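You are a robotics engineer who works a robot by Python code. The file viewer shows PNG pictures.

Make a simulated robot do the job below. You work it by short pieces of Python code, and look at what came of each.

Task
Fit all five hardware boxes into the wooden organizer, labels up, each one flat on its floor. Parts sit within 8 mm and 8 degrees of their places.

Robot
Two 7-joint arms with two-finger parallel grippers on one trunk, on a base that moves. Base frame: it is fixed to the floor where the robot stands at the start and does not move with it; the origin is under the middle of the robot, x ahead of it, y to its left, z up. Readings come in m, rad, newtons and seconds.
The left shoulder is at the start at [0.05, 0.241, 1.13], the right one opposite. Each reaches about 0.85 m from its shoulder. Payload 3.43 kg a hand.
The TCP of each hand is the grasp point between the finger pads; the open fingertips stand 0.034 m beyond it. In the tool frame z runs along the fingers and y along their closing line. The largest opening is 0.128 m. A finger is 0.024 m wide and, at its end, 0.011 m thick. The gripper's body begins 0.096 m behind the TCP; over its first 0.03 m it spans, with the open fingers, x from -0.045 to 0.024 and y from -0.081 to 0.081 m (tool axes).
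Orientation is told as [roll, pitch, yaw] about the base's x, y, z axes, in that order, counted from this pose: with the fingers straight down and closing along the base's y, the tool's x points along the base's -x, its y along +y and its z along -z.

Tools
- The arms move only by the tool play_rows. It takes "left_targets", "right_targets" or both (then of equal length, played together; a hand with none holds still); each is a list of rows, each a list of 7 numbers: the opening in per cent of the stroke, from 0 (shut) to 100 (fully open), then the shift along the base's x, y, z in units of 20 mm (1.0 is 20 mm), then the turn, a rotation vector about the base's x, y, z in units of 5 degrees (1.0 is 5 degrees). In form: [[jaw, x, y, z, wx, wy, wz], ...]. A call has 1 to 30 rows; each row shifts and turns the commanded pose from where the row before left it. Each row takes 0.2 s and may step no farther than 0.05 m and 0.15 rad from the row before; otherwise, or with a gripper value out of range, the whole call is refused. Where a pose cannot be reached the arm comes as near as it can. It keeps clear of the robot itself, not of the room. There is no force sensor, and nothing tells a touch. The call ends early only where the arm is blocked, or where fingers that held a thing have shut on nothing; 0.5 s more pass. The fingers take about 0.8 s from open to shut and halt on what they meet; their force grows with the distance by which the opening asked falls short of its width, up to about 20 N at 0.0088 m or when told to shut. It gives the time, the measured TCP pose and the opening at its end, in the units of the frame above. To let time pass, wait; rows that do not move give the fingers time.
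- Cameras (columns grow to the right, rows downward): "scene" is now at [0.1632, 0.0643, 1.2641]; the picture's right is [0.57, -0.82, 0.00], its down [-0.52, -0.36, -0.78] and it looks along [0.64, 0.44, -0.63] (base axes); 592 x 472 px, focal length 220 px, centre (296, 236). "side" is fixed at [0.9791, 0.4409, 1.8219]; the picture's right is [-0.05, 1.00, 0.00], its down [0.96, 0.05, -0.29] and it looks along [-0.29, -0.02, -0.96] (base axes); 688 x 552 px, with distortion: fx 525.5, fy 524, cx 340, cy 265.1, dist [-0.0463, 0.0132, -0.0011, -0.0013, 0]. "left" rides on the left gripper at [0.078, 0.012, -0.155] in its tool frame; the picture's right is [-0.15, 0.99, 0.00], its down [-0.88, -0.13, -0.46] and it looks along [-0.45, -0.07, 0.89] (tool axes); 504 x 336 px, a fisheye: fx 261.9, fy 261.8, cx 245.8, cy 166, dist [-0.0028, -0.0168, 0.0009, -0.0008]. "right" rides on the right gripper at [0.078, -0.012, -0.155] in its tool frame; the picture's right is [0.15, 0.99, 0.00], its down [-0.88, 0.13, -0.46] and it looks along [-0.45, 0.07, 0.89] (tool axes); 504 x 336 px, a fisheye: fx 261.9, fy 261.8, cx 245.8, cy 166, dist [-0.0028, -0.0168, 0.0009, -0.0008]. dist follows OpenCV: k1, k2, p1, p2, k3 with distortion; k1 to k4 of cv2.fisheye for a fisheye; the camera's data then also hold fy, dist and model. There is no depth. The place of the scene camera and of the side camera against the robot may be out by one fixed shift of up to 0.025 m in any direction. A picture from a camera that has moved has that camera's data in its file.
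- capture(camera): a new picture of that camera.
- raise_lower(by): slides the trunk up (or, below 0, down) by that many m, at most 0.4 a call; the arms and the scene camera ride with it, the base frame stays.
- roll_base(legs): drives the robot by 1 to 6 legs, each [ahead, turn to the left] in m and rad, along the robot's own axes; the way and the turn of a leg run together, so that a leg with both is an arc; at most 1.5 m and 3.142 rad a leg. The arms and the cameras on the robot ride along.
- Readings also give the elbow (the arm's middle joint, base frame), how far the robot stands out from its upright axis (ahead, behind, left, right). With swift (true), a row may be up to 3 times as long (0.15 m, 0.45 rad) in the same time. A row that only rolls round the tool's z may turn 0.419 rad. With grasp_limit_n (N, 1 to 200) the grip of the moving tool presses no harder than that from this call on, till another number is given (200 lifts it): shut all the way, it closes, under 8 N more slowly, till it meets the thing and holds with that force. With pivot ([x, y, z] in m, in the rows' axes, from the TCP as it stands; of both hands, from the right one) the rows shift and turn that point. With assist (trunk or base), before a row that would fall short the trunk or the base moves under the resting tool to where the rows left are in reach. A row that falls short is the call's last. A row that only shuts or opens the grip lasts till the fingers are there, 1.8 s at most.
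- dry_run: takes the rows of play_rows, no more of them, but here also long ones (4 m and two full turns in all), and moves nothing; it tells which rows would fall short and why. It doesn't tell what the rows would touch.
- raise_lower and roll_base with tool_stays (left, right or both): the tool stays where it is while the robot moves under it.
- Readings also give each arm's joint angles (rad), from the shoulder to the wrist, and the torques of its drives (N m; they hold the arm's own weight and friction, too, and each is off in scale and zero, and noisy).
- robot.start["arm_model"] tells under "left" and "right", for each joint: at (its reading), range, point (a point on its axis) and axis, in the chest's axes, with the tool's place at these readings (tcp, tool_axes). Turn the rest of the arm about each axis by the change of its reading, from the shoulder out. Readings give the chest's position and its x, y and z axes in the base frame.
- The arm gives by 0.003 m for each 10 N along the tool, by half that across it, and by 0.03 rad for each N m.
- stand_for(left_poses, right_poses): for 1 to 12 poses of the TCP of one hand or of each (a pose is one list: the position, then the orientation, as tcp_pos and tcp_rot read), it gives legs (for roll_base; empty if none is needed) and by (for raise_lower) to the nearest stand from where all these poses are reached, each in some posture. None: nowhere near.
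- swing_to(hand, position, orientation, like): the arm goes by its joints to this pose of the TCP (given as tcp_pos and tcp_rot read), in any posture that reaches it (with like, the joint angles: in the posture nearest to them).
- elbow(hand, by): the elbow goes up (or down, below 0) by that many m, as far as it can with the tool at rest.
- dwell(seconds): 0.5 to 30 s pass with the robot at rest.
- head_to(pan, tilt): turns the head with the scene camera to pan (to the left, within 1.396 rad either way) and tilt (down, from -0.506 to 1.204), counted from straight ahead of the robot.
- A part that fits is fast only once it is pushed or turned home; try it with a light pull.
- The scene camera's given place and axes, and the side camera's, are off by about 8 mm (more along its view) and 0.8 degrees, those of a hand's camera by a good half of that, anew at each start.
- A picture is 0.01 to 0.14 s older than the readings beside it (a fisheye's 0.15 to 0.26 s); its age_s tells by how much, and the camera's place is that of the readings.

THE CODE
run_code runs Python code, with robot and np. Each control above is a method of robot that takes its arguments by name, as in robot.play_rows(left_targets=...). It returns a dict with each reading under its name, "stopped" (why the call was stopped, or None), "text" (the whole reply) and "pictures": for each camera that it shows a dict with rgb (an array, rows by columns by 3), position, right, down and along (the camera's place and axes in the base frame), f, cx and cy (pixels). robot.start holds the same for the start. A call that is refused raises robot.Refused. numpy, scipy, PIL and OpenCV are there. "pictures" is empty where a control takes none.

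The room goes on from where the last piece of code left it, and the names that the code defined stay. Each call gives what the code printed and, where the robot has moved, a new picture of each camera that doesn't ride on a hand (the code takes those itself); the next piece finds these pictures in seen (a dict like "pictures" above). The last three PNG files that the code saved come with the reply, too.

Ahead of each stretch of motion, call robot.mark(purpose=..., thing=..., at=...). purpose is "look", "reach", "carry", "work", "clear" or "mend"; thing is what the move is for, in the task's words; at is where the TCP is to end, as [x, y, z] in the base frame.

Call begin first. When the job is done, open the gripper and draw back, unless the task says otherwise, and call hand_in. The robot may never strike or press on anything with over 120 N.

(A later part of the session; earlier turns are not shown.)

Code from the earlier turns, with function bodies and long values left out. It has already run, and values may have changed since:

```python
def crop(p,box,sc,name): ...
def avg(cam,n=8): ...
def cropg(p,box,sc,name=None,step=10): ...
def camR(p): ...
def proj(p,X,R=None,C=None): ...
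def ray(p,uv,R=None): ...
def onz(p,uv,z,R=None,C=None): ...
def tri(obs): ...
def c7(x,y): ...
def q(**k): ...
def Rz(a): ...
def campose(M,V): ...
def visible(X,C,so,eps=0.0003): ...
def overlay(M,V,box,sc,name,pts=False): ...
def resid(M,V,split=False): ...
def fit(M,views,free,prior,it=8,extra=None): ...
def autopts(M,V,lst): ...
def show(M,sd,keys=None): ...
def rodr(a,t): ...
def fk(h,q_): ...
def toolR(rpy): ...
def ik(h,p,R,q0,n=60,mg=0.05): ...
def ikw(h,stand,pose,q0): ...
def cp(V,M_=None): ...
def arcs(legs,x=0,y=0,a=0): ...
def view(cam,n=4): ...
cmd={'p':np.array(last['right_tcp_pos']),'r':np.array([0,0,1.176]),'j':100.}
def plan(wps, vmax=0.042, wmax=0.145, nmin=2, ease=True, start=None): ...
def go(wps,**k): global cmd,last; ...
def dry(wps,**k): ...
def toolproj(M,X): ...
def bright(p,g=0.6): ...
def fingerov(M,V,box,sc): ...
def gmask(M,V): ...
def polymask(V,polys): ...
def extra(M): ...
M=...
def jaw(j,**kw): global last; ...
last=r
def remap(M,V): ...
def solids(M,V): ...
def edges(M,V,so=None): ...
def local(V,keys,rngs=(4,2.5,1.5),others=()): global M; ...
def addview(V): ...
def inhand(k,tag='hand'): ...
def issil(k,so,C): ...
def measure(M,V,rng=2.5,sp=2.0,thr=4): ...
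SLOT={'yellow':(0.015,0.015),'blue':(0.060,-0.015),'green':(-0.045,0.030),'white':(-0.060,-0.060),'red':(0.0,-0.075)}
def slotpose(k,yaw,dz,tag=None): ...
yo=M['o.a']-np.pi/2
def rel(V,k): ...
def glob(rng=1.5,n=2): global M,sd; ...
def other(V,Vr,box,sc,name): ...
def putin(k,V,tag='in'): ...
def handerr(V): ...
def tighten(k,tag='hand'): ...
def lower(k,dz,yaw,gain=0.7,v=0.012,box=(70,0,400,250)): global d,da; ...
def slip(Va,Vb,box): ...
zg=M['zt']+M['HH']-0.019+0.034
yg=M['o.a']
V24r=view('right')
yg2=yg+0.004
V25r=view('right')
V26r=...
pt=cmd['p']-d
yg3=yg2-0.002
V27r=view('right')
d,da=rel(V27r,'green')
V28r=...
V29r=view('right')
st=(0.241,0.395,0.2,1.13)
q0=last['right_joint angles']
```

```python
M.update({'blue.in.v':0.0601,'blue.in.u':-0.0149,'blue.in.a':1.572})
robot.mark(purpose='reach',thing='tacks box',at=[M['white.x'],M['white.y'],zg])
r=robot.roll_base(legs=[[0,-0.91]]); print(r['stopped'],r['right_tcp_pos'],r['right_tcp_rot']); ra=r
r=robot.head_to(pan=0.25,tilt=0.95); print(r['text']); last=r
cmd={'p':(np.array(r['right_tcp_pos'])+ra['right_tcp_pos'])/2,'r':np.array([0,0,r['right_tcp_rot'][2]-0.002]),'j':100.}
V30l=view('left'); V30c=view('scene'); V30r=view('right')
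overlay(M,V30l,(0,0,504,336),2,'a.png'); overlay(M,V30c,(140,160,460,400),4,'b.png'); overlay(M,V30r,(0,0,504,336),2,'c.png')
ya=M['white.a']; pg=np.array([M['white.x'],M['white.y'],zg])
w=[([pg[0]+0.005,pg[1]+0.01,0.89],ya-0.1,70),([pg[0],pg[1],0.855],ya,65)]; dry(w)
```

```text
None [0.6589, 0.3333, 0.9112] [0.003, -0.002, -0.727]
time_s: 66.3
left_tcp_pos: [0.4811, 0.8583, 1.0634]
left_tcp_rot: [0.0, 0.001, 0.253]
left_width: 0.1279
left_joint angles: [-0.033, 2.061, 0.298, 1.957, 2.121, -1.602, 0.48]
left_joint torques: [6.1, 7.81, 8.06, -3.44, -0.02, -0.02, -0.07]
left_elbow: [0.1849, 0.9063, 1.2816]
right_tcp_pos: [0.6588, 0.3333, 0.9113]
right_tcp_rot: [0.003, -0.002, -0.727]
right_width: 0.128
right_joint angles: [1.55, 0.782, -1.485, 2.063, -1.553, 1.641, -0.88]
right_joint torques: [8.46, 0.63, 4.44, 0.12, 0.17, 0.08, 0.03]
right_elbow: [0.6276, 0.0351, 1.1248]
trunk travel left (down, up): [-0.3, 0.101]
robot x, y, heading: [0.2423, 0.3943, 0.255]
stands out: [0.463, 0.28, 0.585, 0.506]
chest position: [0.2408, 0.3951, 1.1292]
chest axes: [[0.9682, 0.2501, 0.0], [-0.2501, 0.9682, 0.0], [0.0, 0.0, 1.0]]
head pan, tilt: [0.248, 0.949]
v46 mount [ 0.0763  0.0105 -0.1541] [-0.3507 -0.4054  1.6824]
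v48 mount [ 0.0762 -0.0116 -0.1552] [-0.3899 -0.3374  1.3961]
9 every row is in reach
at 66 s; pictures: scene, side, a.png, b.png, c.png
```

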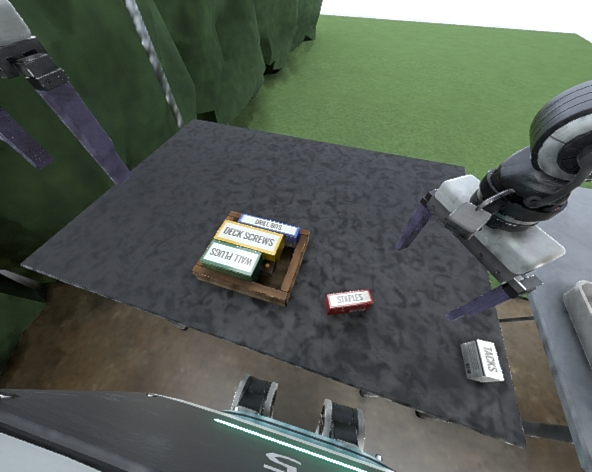

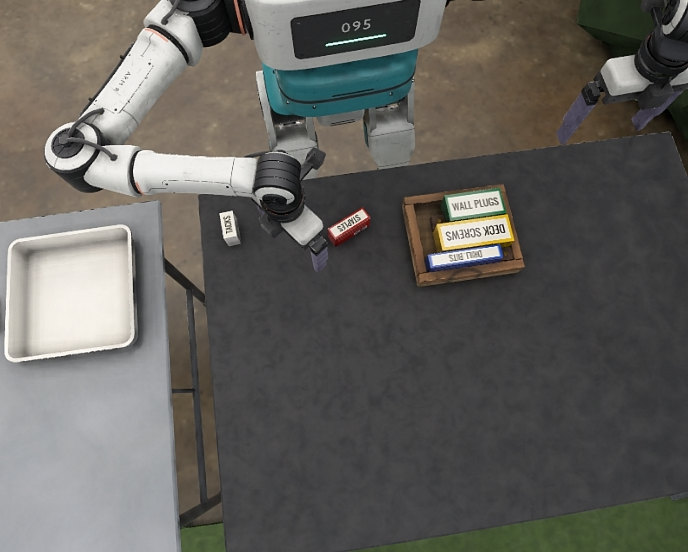

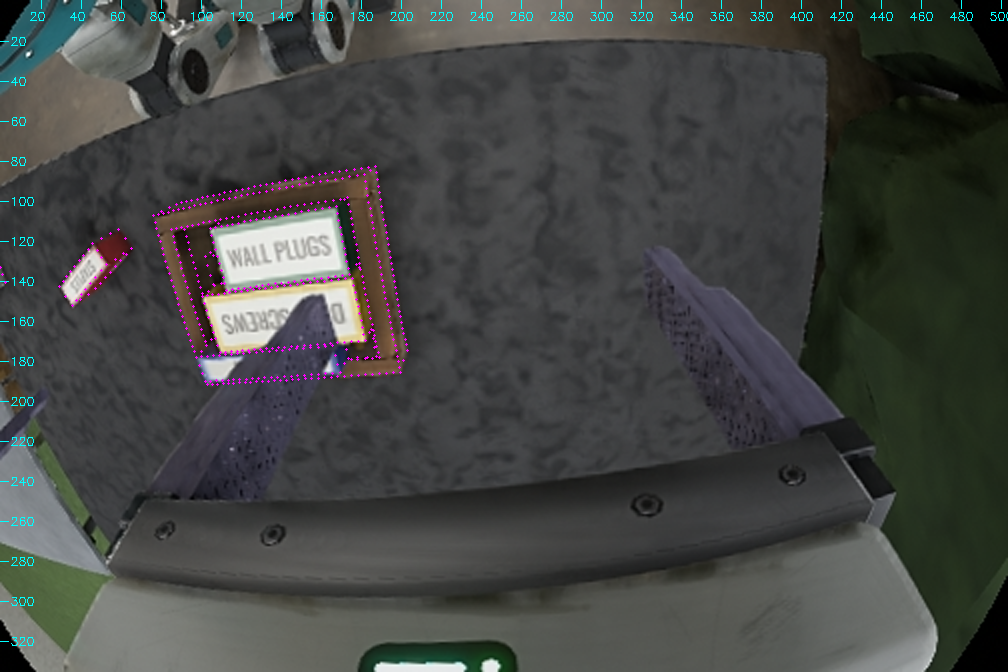

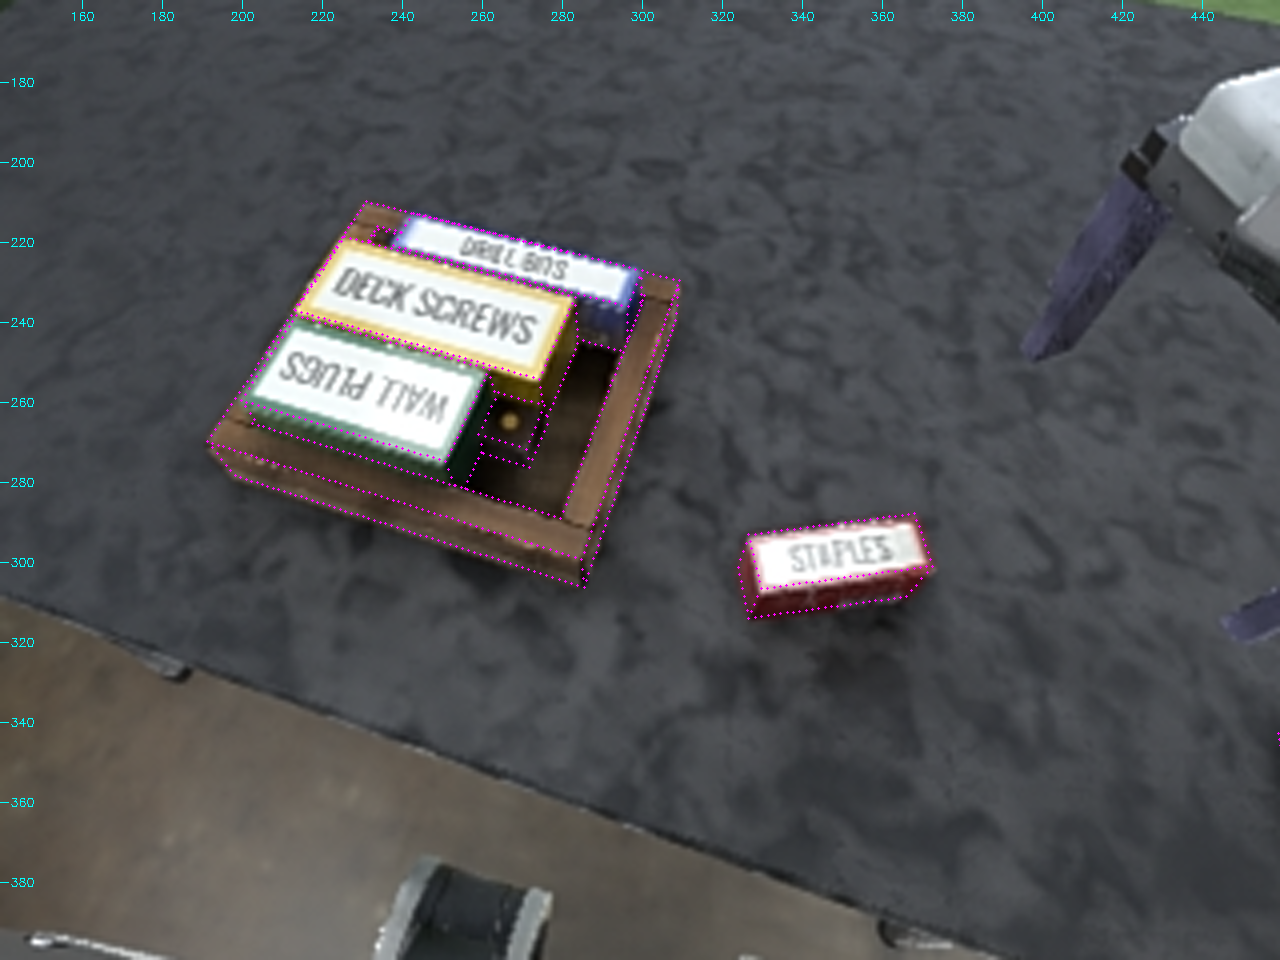

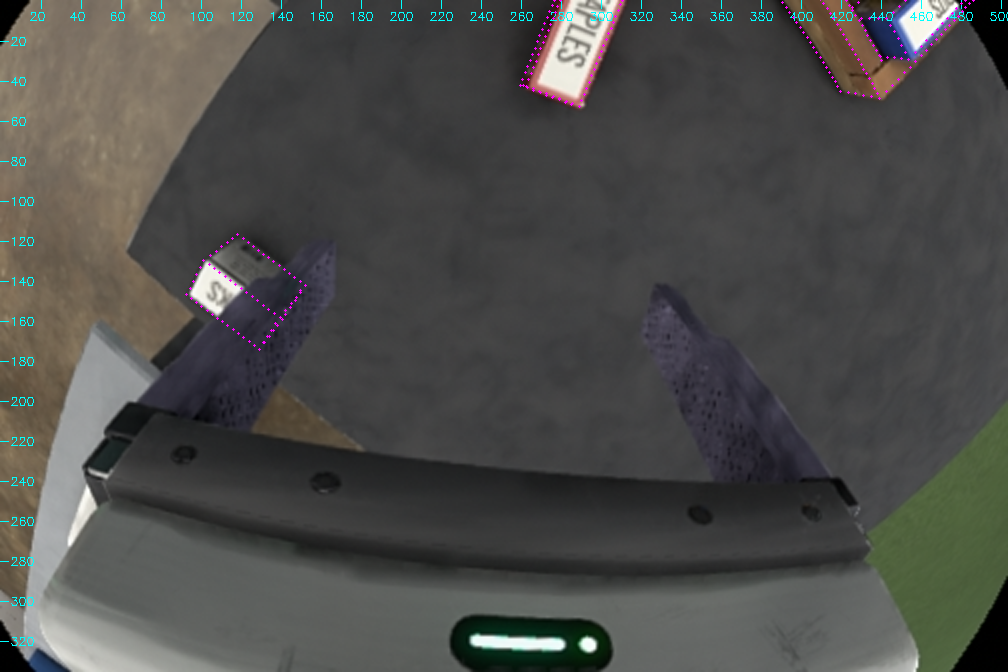

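```python
def nedge(V,k): return sum(len(m[0]) for kk,m in V['meas'].items() if kk[0]==k and kk[1]=='t')
go(w)
V31r=view('right'); local(V31r,[]); dp,dr=handerr(V31r); print(nedge(V31r,'white')); overlay(M,V31r,(130,40,380,250),3,'a.png',True)
if np.linalg.norm(dp)<0.004 and nedge(V31r,'white')>55:
    pq=pg-0.6*dp*[1,1,0]; go([(pq,ya,60)],vmax=0.016)
    V32r=view('right'); local(V32r,[]); dp,dr=handerr(V32r); print(nedge(V32r,'white')); overlay(M,V32r,(130,40,380,250),3,'b.png',True)
    if np.linalg.norm(dp)<0.004 and nedge(V32r,'white')>55 and abs(last['right_tcp_pos'][2]-pq[2])<0.003:
        jaw(0); c0=cmd['p'].copy(); cmd['p']=c0+dp; inhand('white'); cmd['p']=c0; tighten('white')
        V33r=view('right'); local(V33r,[f'white.hand.{i}' for i in range(6)]); overlay(M,V33r,(170,80,330,230),6,'c.png',True)
```

```text
9 rows; stopped: None | t 68.5 pos [0.6052, 0.1789, 0.855] rot [0.004, -0.005, 0.28] w 0.0829
  err [-0.0193 -3.4021  0.    ] [ 0.0052 -0.0037 -0.0003] q [1.377, 1.395, -1.529, 2.405, -1.705, 1.491, -2.155] tau [4.56, 1.63, 3.52, 1.13, 0.11, 0.15, 0.04] chest [0.2408, 0.3951, 1.1292]
v49 mount [ 0.0759 -0.0107 -0.157 ] [-0.3898 -0.3387  1.3941]
v49 0=-0.8±0.2 1=-0.5±0.2 2=-0.7±0.4 3=-1.6±0.9 4=0.3±1.4 5=0.7±0.5
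cost 90.8 edges 38
hand err [ 0.  -3.   0.1] [ 0.0036 -0.004   0.0009]
84
4 rows; stopped: None | t 69.7 pos [0.6063, 0.1844, 0.8225] rot [0.001, -0.007, 0.279] w 0.0781
  err [1.1004 0.3211 0.1556] [ 0.0029 -0.0065 -0.0013] q [1.299, 1.365, -1.578, 2.377, -1.813, 1.419, -2.136] tau [4.43, 2.47, 3.43, 1.43, 0.12, -0.03, 0.03] chest [0.2408, 0.3951, 1.1292]
v50 mount [ 0.0792 -0.0142 -0.1545] [-0.3899 -0.3339  1.3951]
v50 0=-0.5±0.2 1=-1.1±0.1 2=-0.3±0.4 3=-1.7±1.0 4=0.0±1.4 5=-0.1±0.6
cost 87.0 edges 29
hand err [ 0.1 -1.8 -0.7] [ 0.0021 -0.0049 -0.0008]
146
jaw None 70.9 0.0272 [ 1.0004  0.5211 -0.0444] [0.001, -0.007, 0.279] [4.86, 2.65, 3.47, 1.29, 0.19, 0.1, -0.03]
[ 0.0001  0.0001  0.0386  3.1416  0.     -0.    ]
v51 mount [ 0.0792 -0.0143 -0.1544] [-0.3902 -0.334   1.3953]
white hand.0=0.2±0.2 hand.1=-0.3±0.2 hand.2=38.7±0.3 hand.3=3141.7±3.7 hand.4=-2.9±3.5 hand.5=0.2±5.8
v51 0=0.2±0.4 1=-0.5±0.5 2=-0.4±0.5 3=-1.6±1.1 4=0.1±1.5 5=0.5±1.0
cost 87.3 edges 29
at 71 s; pictures: scene, side, a.png, b.png, c.png
```

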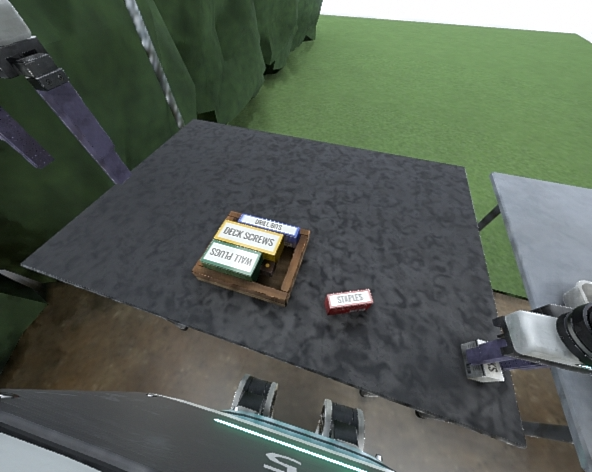

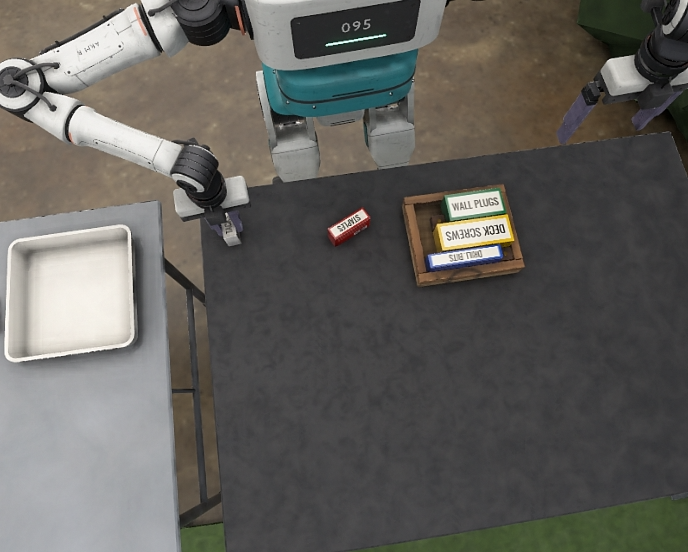

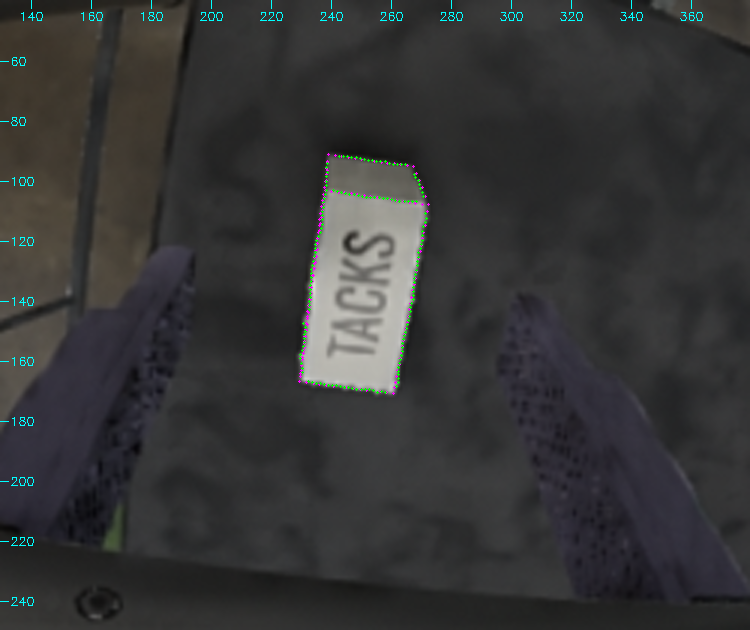

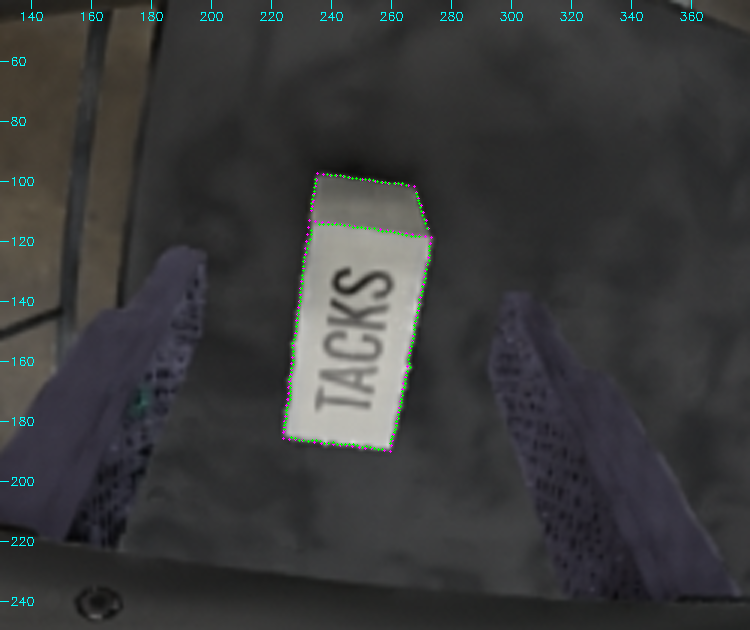

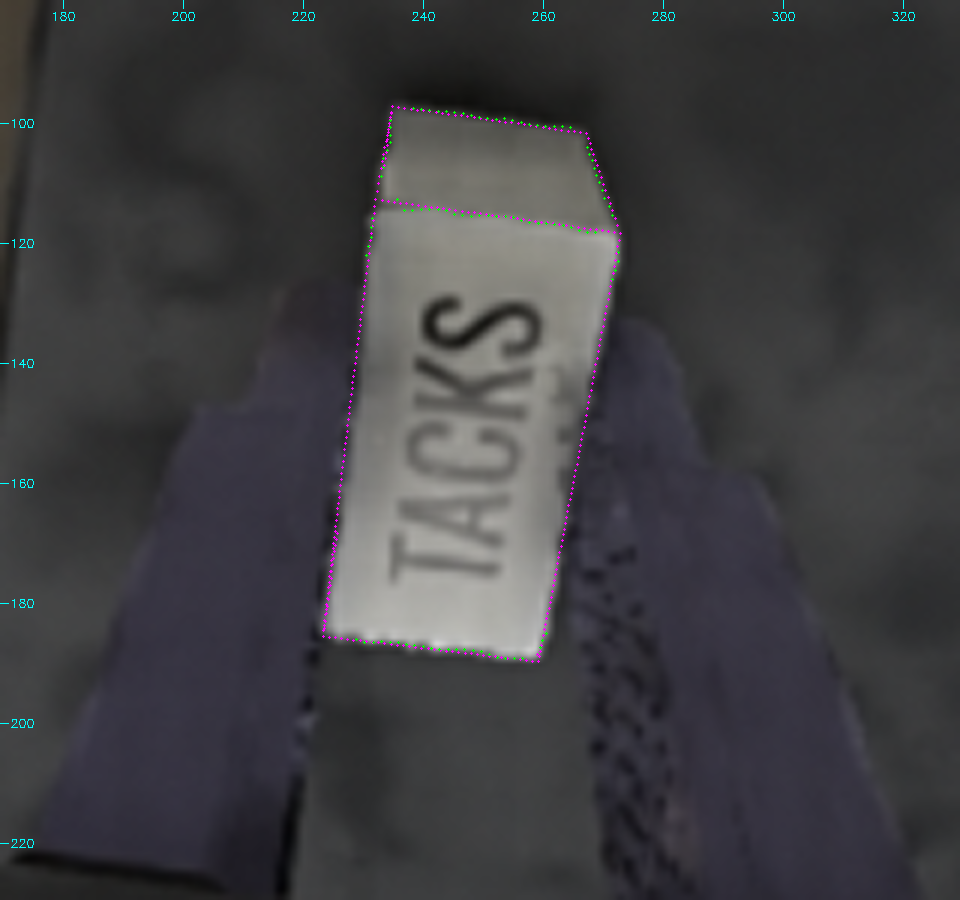

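```python
SLOT['white']=(-0.060,-0.0615); yw=yo
ph=slotpose('white',yw,0.056); p0=cmd['p'].copy(); print(ph)
w=[([p0[0],p0[1],0.86],ya,0),([p0[0],p0[1]+0.02,0.92],ya-0.1,0),([ph[0]+0.002,ph[1]-0.015,0.925],yw,0),(ph,yw,0)]
rows,_,Q=plan(w,vmax=0.04); t_=robot.dry_run(right_targets=rows)['text']; print(t_)
if t_.startswith('every row'):
    robot.mark(purpose='carry',thing='tacks box',at=slotpose('white',yw,0).tolist())
    go(w,vmax=0.04)
    V34r=view('right'); slip(V33r,V34r,(234,125,260,180)); Vc=view('scene'); Vs=view('side')
    local(V34r,[f'white.hand.{i}' for i in range(6)],others=[V33r]); d,da=rel(V34r,'white'); handerr(V34r)
    overlay(M,V34r,(130,0,400,230),5,'a.png',True); other(Vc,V34r,(170,180,340,330),7,'b.png'); other(Vs,V34r,(380,155,550,305),6,'c.png')
```

```text
[0.5475 0.5971 0.8986]
every row is in reach
15 rows; stopped: None | t 74.4 pos [0.5475, 0.5954, 0.898] rot [0.002, -0.006, -1.377] w 0.0272
  err [-0.0209 -1.6916 -0.5958] [-0.0055 -0.0031 -0.0042] q [1.578, -0.129, -1.562, 1.532, -1.562, 1.585, 0.148] tau [9.71, 1.18, 5.11, 0.43, 0.1, -0.01, 0.04] chest [0.2409, 0.3951, 1.1294]
v52 mount [ 0.0785 -0.0107 -0.1556] [-0.3898 -0.3375  1.3936]
slip px [0 0] 0.655
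white hand.0=0.4±0.1 hand.1=-0.3±0.1 hand.2=38.7±0.3 hand.3=3142.2±3.6 hand.4=-3.9±3.0 hand.5=0.5±4.6
v52 0=0.2±0.2 1=-0.9±0.2 2=-1.3±0.3 3=-2.1±1.3 4=0.2±1.4 5=1.8±1.0
cost 151.1 edges 28
white offset v,u,z mm [ 0.52 -2.58 54.16] dyaw -0.0013 tilt [-0.0009  0.0041  1.    ]
[[-45.5, -93.2, 54.3], [-45.4, -35.0, 54.1], [-73.5, -35.0, 54.0], [-73.5, -93.1, 54.3]]
hand err [ 0.9 -2.2 -1.8] [-0.0076 -0.003  -0.0014]
at 74 s; pictures: scene, side, a.png, b.png, c.png
```

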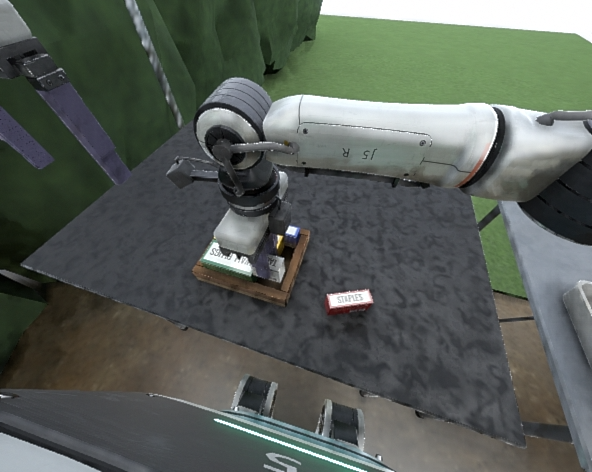

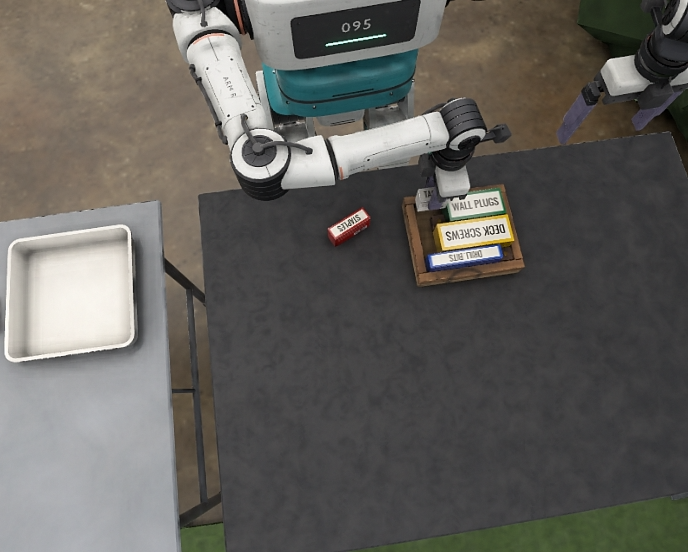

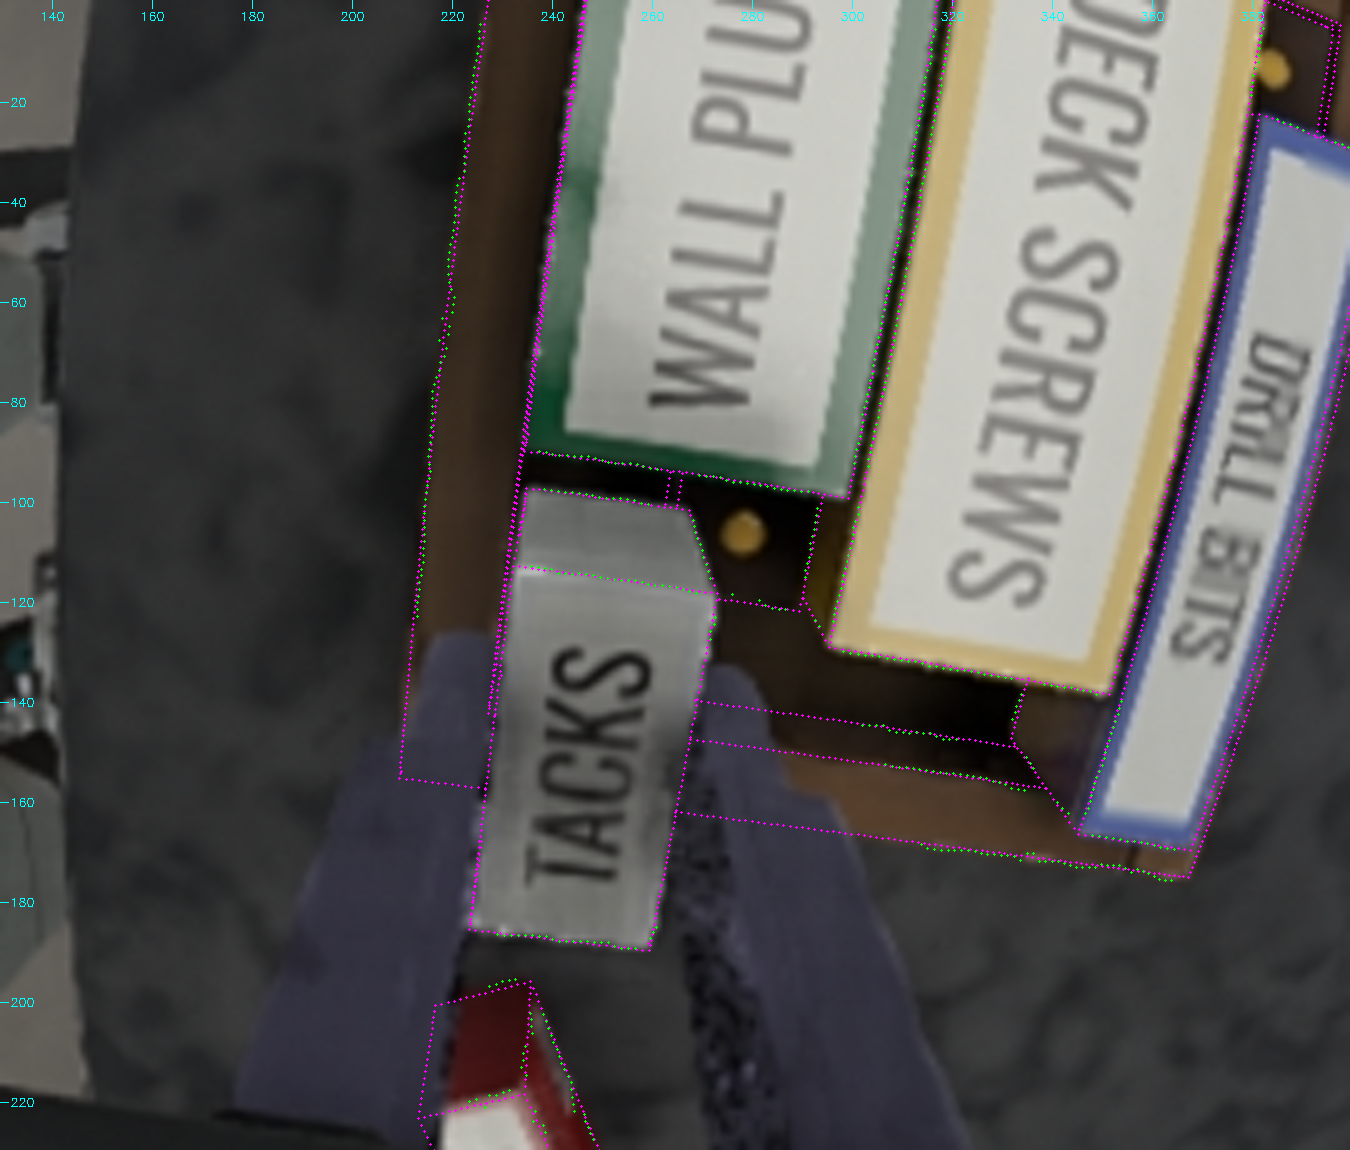

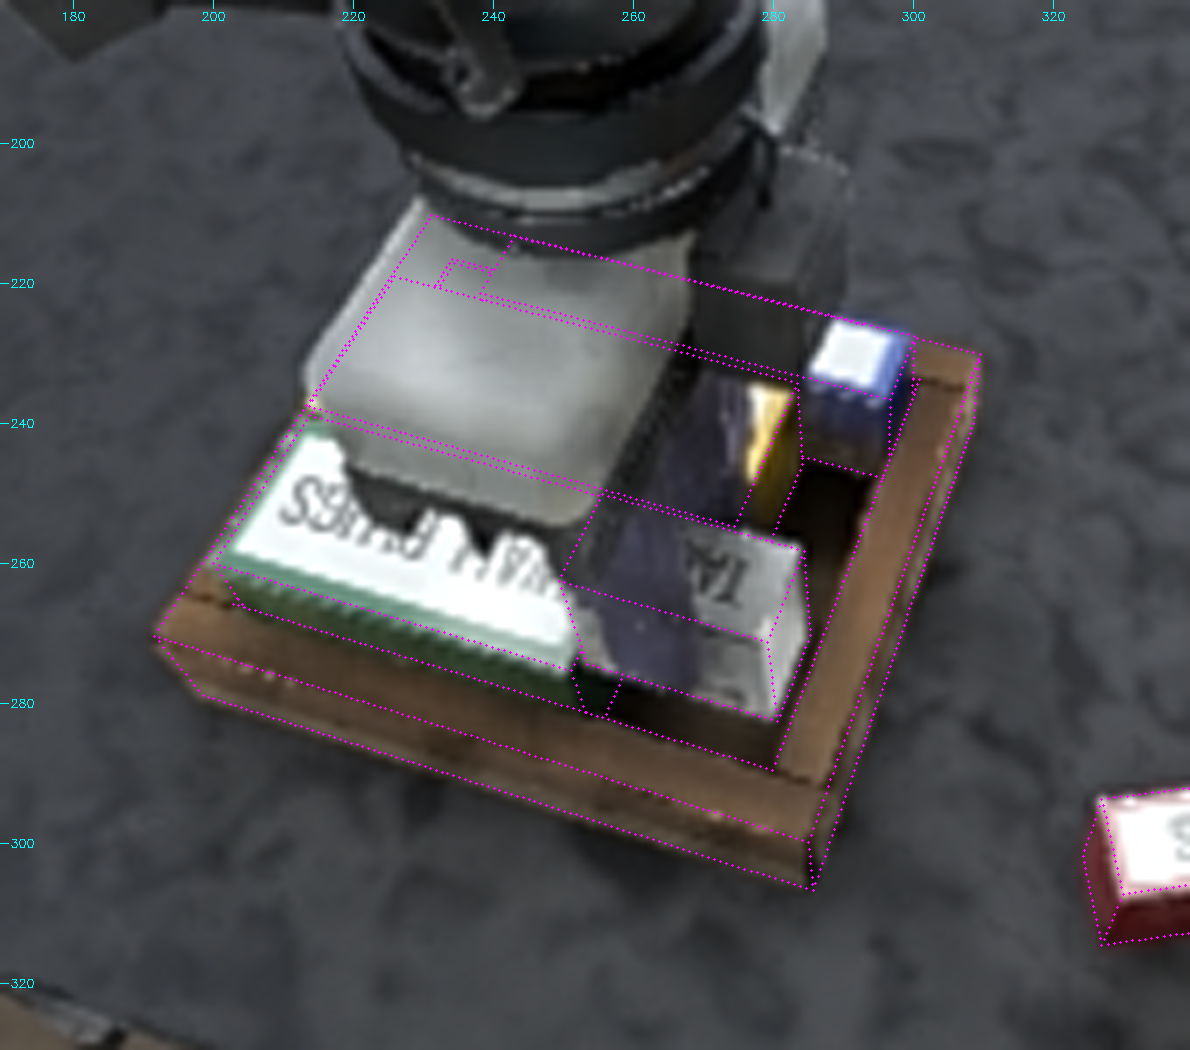

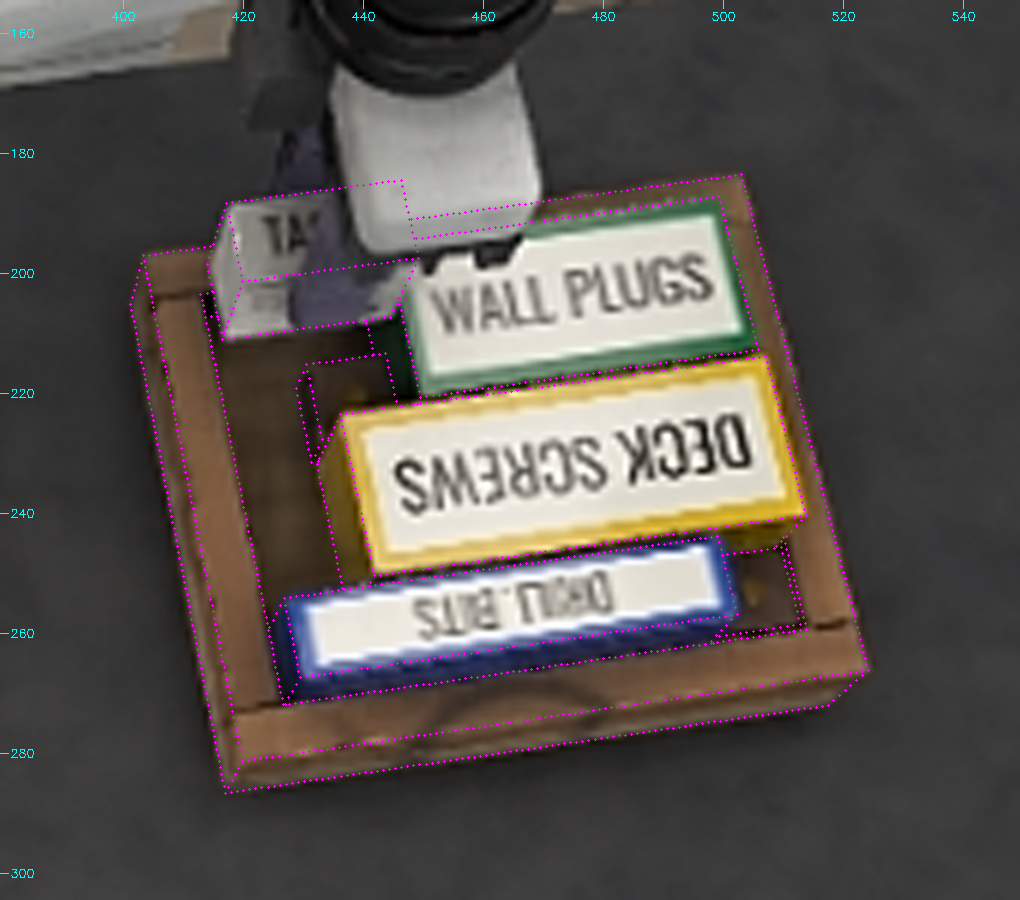

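```python
SLOT['white']=(-0.0602,-0.0601); d,da=rel(V34r,'white')
V35r=lower('white',0.027,yw,gain=0.65,box=(130,0,400,230))
```

```text
white offset v,u,z mm [ 0.72 -3.98 54.16] dyaw -0.0013 tilt [-0.0009  0.0041  1.    ]
[[-45.5, -93.2, 54.3], [-45.4, -35.0, 54.1], [-73.5, -35.0, 54.0], [-73.5, -93.1, 54.3]]
4 rows; stopped: None | t 75.4 pos [0.5468, 0.5983, 0.8712] rot [-0.001, -0.004, -1.374] w 0.0272
  err [ 0.2514 -1.237  -0.231 ] [-0.0041  0.0002 -0.0012] q [1.534, -0.141, -1.607, 1.517, -1.602, 1.543, 0.145] tau [9.17, 0.25, 4.93, 0.37, 0.13, -0.01, 0.02] chest [0.2409, 0.3952, 1.1294]
v55 mount [ 0.0787 -0.0109 -0.1547] [-0.3927 -0.3375  1.3939]
v55 0=0.3±0.2 1=-0.6±0.2 2=0.2±0.3 3=-0.5±1.3 4=-0.9±1.3 5=-0.8±1.0
cost 51.1 edges 25
white offset v,u,z mm [ 0.72 -0.59 28.47] dyaw -0.001 tilt [-0.0002  0.0017  1.    ]
[[-45.5, -89.8, 28.5], [-45.4, -31.6, 28.4], [-73.5, -31.6, 28.4], [-73.5, -89.7, 28.5]]
hand err [ 1.2 -1.4 -0.4] [-0.0053 -0.0019 -0.0012]
{('t', 0): -0.25, ('t', 1): 0.12, ('v', 1): -0.31, ('t', 3): 0.12}
at 75 s; pictures: scene, side, a.png
```

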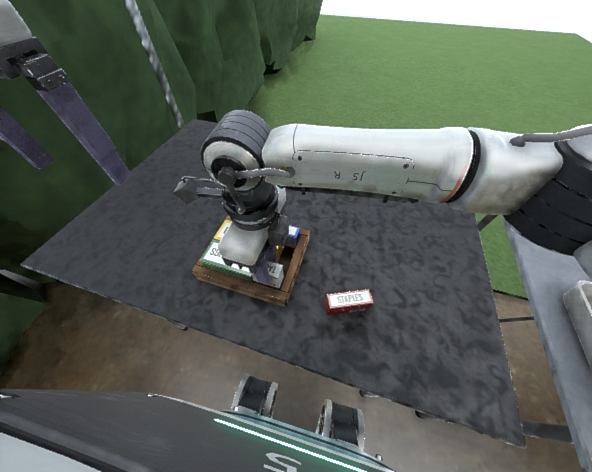

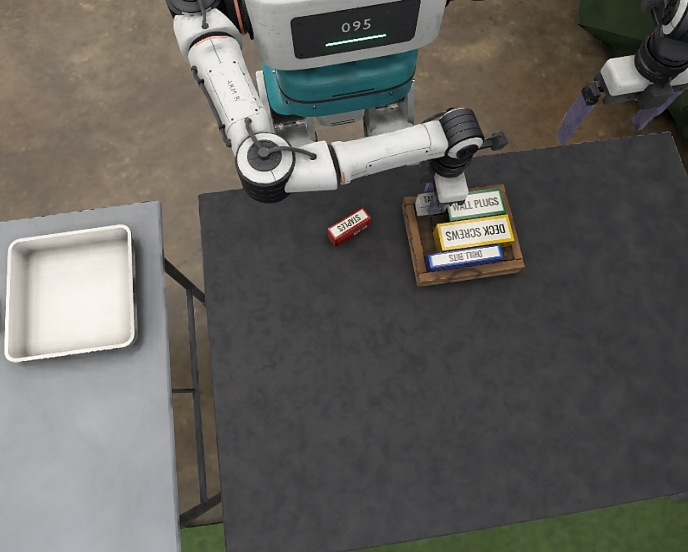

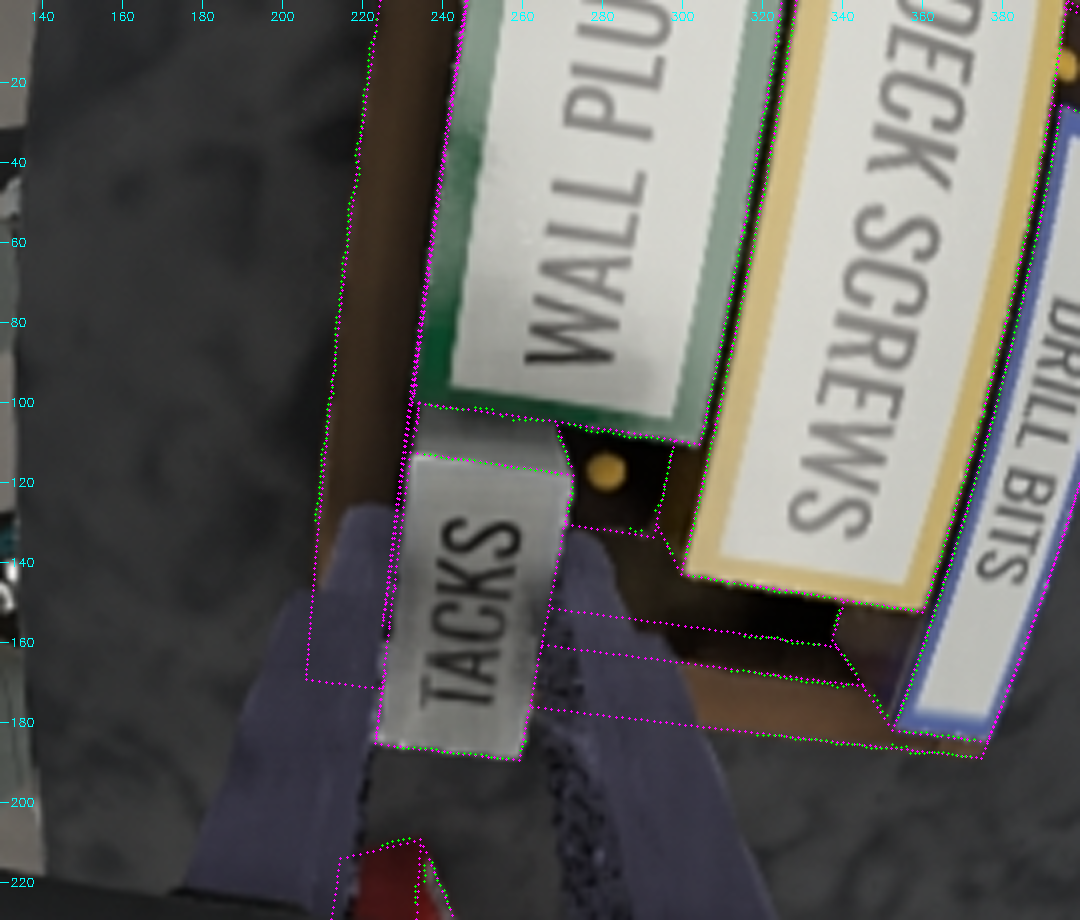

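```python
V36r=lower('white',0.016,yw,gain=0.8,v=0.008,box=(130,0,400,230))
if slip(V35r,V36r,(234,125,260,180))==0 and abs(d[2]-0.016)<0.002:
    SLOT['white']=(-0.0609,-0.0601); d,da=rel(V36r,'white')
    V37r=lower('white',0.0005,yw,gain=0.8,v=0.009,box=(130,0,400,230)); slip(V35r,V37r,(234,125,260,180))
```

```text
4 rows; stopped: None | t 76.6 pos [0.5457, 0.5982, 0.8592] rot [0.001, -0.004, -1.374] w 0.0272
  err [-0.193  -1.6828  0.2437] [-0.0037 -0.0018 -0.0012] q [1.515, -0.141, -1.628, 1.517, -1.621, 1.524, 0.148] tau [8.98, 0.4, 4.75, 0.83, 0.11, -0.01, 0.03] chest [0.2409, 0.3951, 1.1294]
v56 mount [ 0.079  -0.0113 -0.155 ] [-0.3898 -0.3396  1.3944]
v56 0=0.9±0.2 1=-0.1±0.2 2=-1.4±0.3 3=-0.8±1.2 4=-0.3±1.3 5=-1.6±1.0
cost 52.2 edges 24
white offset v,u,z mm [-0.18  0.03 15.05] dyaw -0.0024 tilt [-0.0001  0.0017  1.    ]
[[-46.4, -89.2, 15.1], [-46.3, -31.0, 15.0], [-74.3, -31.0, 15.0], [-74.5, -89.1, 15.1]]
hand err [ 0.9 -1.4 -1.3] [-0.0054 -0.0018 -0.0025]
{('t', 0): -0.25, ('t', 1): 0.0, ('t', 3): 0.12}
slip px [0 0] 0.998
white offset v,u,z mm [ 0.52  0.03 15.05] dyaw -0.0024 tilt [-0.0001  0.0017  1.    ]
[[-46.4, -89.2, 15.1], [-46.3, -31.0, 15.0], [-74.3, -31.0, 15.0], [-74.5, -89.1, 15.1]]
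4 rows; stopped: None | t 77.7 pos [0.546, 0.5993, 0.8435] rot [-0.001, -0.004, -1.374] w 0.0272
  err [ 0.5136 -0.4782 -0.9031] [-0.0041  0.0002 -0.0012] q [1.492, -0.147, -1.653, 1.508, -1.642, 1.501, 0.145] tau [9.12, -0.8, 4.8, 0.42, 0.13, 0.0, 0.02] chest [0.2409, 0.3951, 1.1294]
v57 mount [ 0.0786 -0.0116 -0.1549] [-0.3911 -0.3375  1.3946]
v57 0=0.3±0.2 1=-0.5±0.2 2=-0.2±0.2 3=-0.3±1.3 4=-1.1±1.3 5=-1.2±1.1
cost 39.4 edges 20
white offset v,u,z mm [0.47 0.71 0.49] dyaw -0.0018 tilt [-0.0001  0.001   1.    ]
[[-46.5, -88.5, 0.5], [-46.4, -30.4, 0.5], [-74.4, -30.3, 0.5], [-74.5, -88.4, 0.5]]
hand err [ 1.1 -0.6 -1.3] [-0.0047 -0.0016 -0.0019]
{('t', 0): -0.31, ('t', 3): 0.12}
slip px [0 0] 0.995
at 78 s; pictures: scene, side, a.png
```

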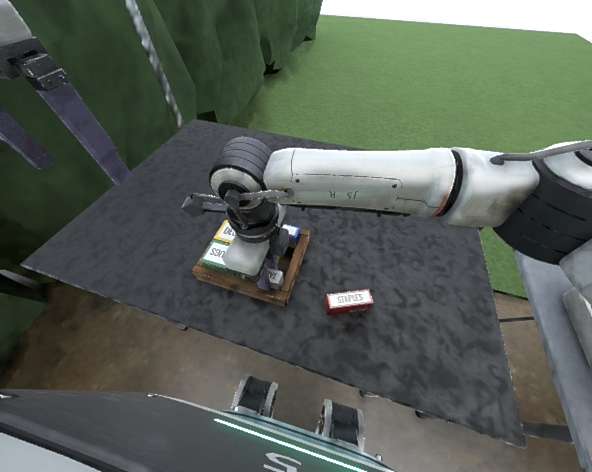

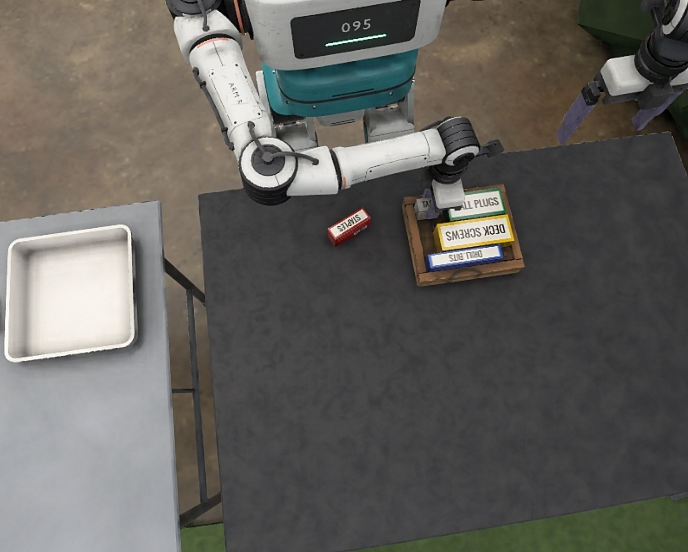

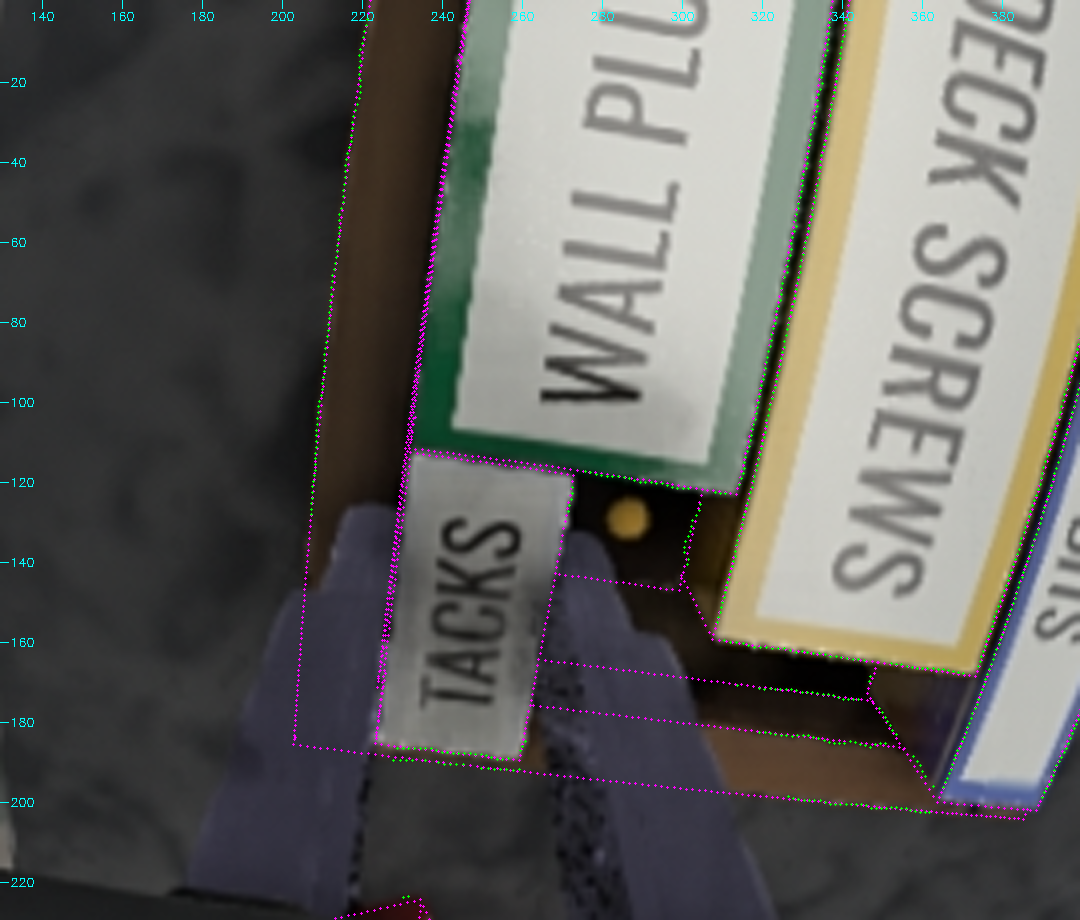

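```python
robot.mark(purpose='clear',thing='tacks box',at=(cmd['p']+[0,0,0.04]).tolist())
jaw(31); putin('white',V37r)
V38r=view('right'); local(V38r,['white.in.'+a for a in 'vua'])
ya=M['red.a']-np.pi; pg=np.array([M['red.x'],M['red.y'],zg])+Rz(ya)@[-0.0304,0,0]; p0=cmd['p'].copy()
robot.mark(purpose='reach',thing='staples box',at=pg.tolist())
w=[([p0[0],p0[1],0.868],yw,31),([p0[0],p0[1],0.895],yw,33),([pg[0],pg[1]+0.005,0.895],ya,60),([pg[0],pg[1],0.855],ya,62)]
print(plan(w,vmax=0.03)[2][:6]); go(w,vmax=0.03)
V39r=view('right'); local(V39r,[]); dp,dr=handerr(V39r); print(nedge(V39r,'red')); overlay(M,V39r,(130,0,480,250),3,'a.png',True)
```

```text
jaw None 78.5 0.0394 [ 0.4136 -0.3782 -0.8031] [-0.001, -0.004, -1.374] [9.19, -0.13, 4.63, 0.76, 0.18, 0.07, 0.01]
v58 mount [ 0.0786 -0.0116 -0.1549] [-0.3911 -0.3372  1.3947]
white in.v=-60.5±0.2 in.u=-58.6±0.3 in.a=1569.6±8.3
v58 0=0.2±0.2 1=-0.5±0.2 2=-1.3±0.3 3=-0.2±1.3 4=-0.5±1.3 5=-1.3±1.1
cost 33.8 edges 19
[[ 0.5455  0.5998  0.8444  0.      0.     -1.3728 31.    ]
 [ 0.5455  0.5998  0.857   0.      0.     -1.3728 31.0801]
 [ 0.5455  0.5997  0.882   0.      0.     -1.3727 32.0462]
 [ 0.5499  0.5762  0.8927  0.      0.     -1.2977 37.4444]
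 [ 0.5551  0.5491  0.8947  0.      0.     -1.2117 42.8858]
 [ 0.5602  0.522   0.8948  0.      0.     -1.1255 48.2164]]
9 rows; stopped: None | t 80.6 pos [0.5723, 0.4549, 0.8531] rot [0.001, -0.002, -0.93] w 0.0784
  err [ 0.7378 -1.8549 -1.9   ] [-0.001  -0.002   0.0038] q [1.508, 0.332, -1.642, 2.009, -1.665, 1.513, -0.276] tau [8.54, -0.27, 4.37, 0.47, 0.12, 0.02, 0.03] chest [0.2409, 0.3952, 1.1294]
v59 mount [ 0.0777 -0.0106 -0.1562] [-0.3906 -0.3353  1.3968]
v59 0=0.1±0.1 1=1.3±0.1 2=3.6±0.2 3=1.7±1.3 4=-1.1±1.2 5=1.0±0.9
cost 119.9 edges 38
hand err [ 1.5 -0.1  2. ] [ 0.002  -0.0038  0.0045]
148
at 81 s; pictures: scene, side, a.png
```

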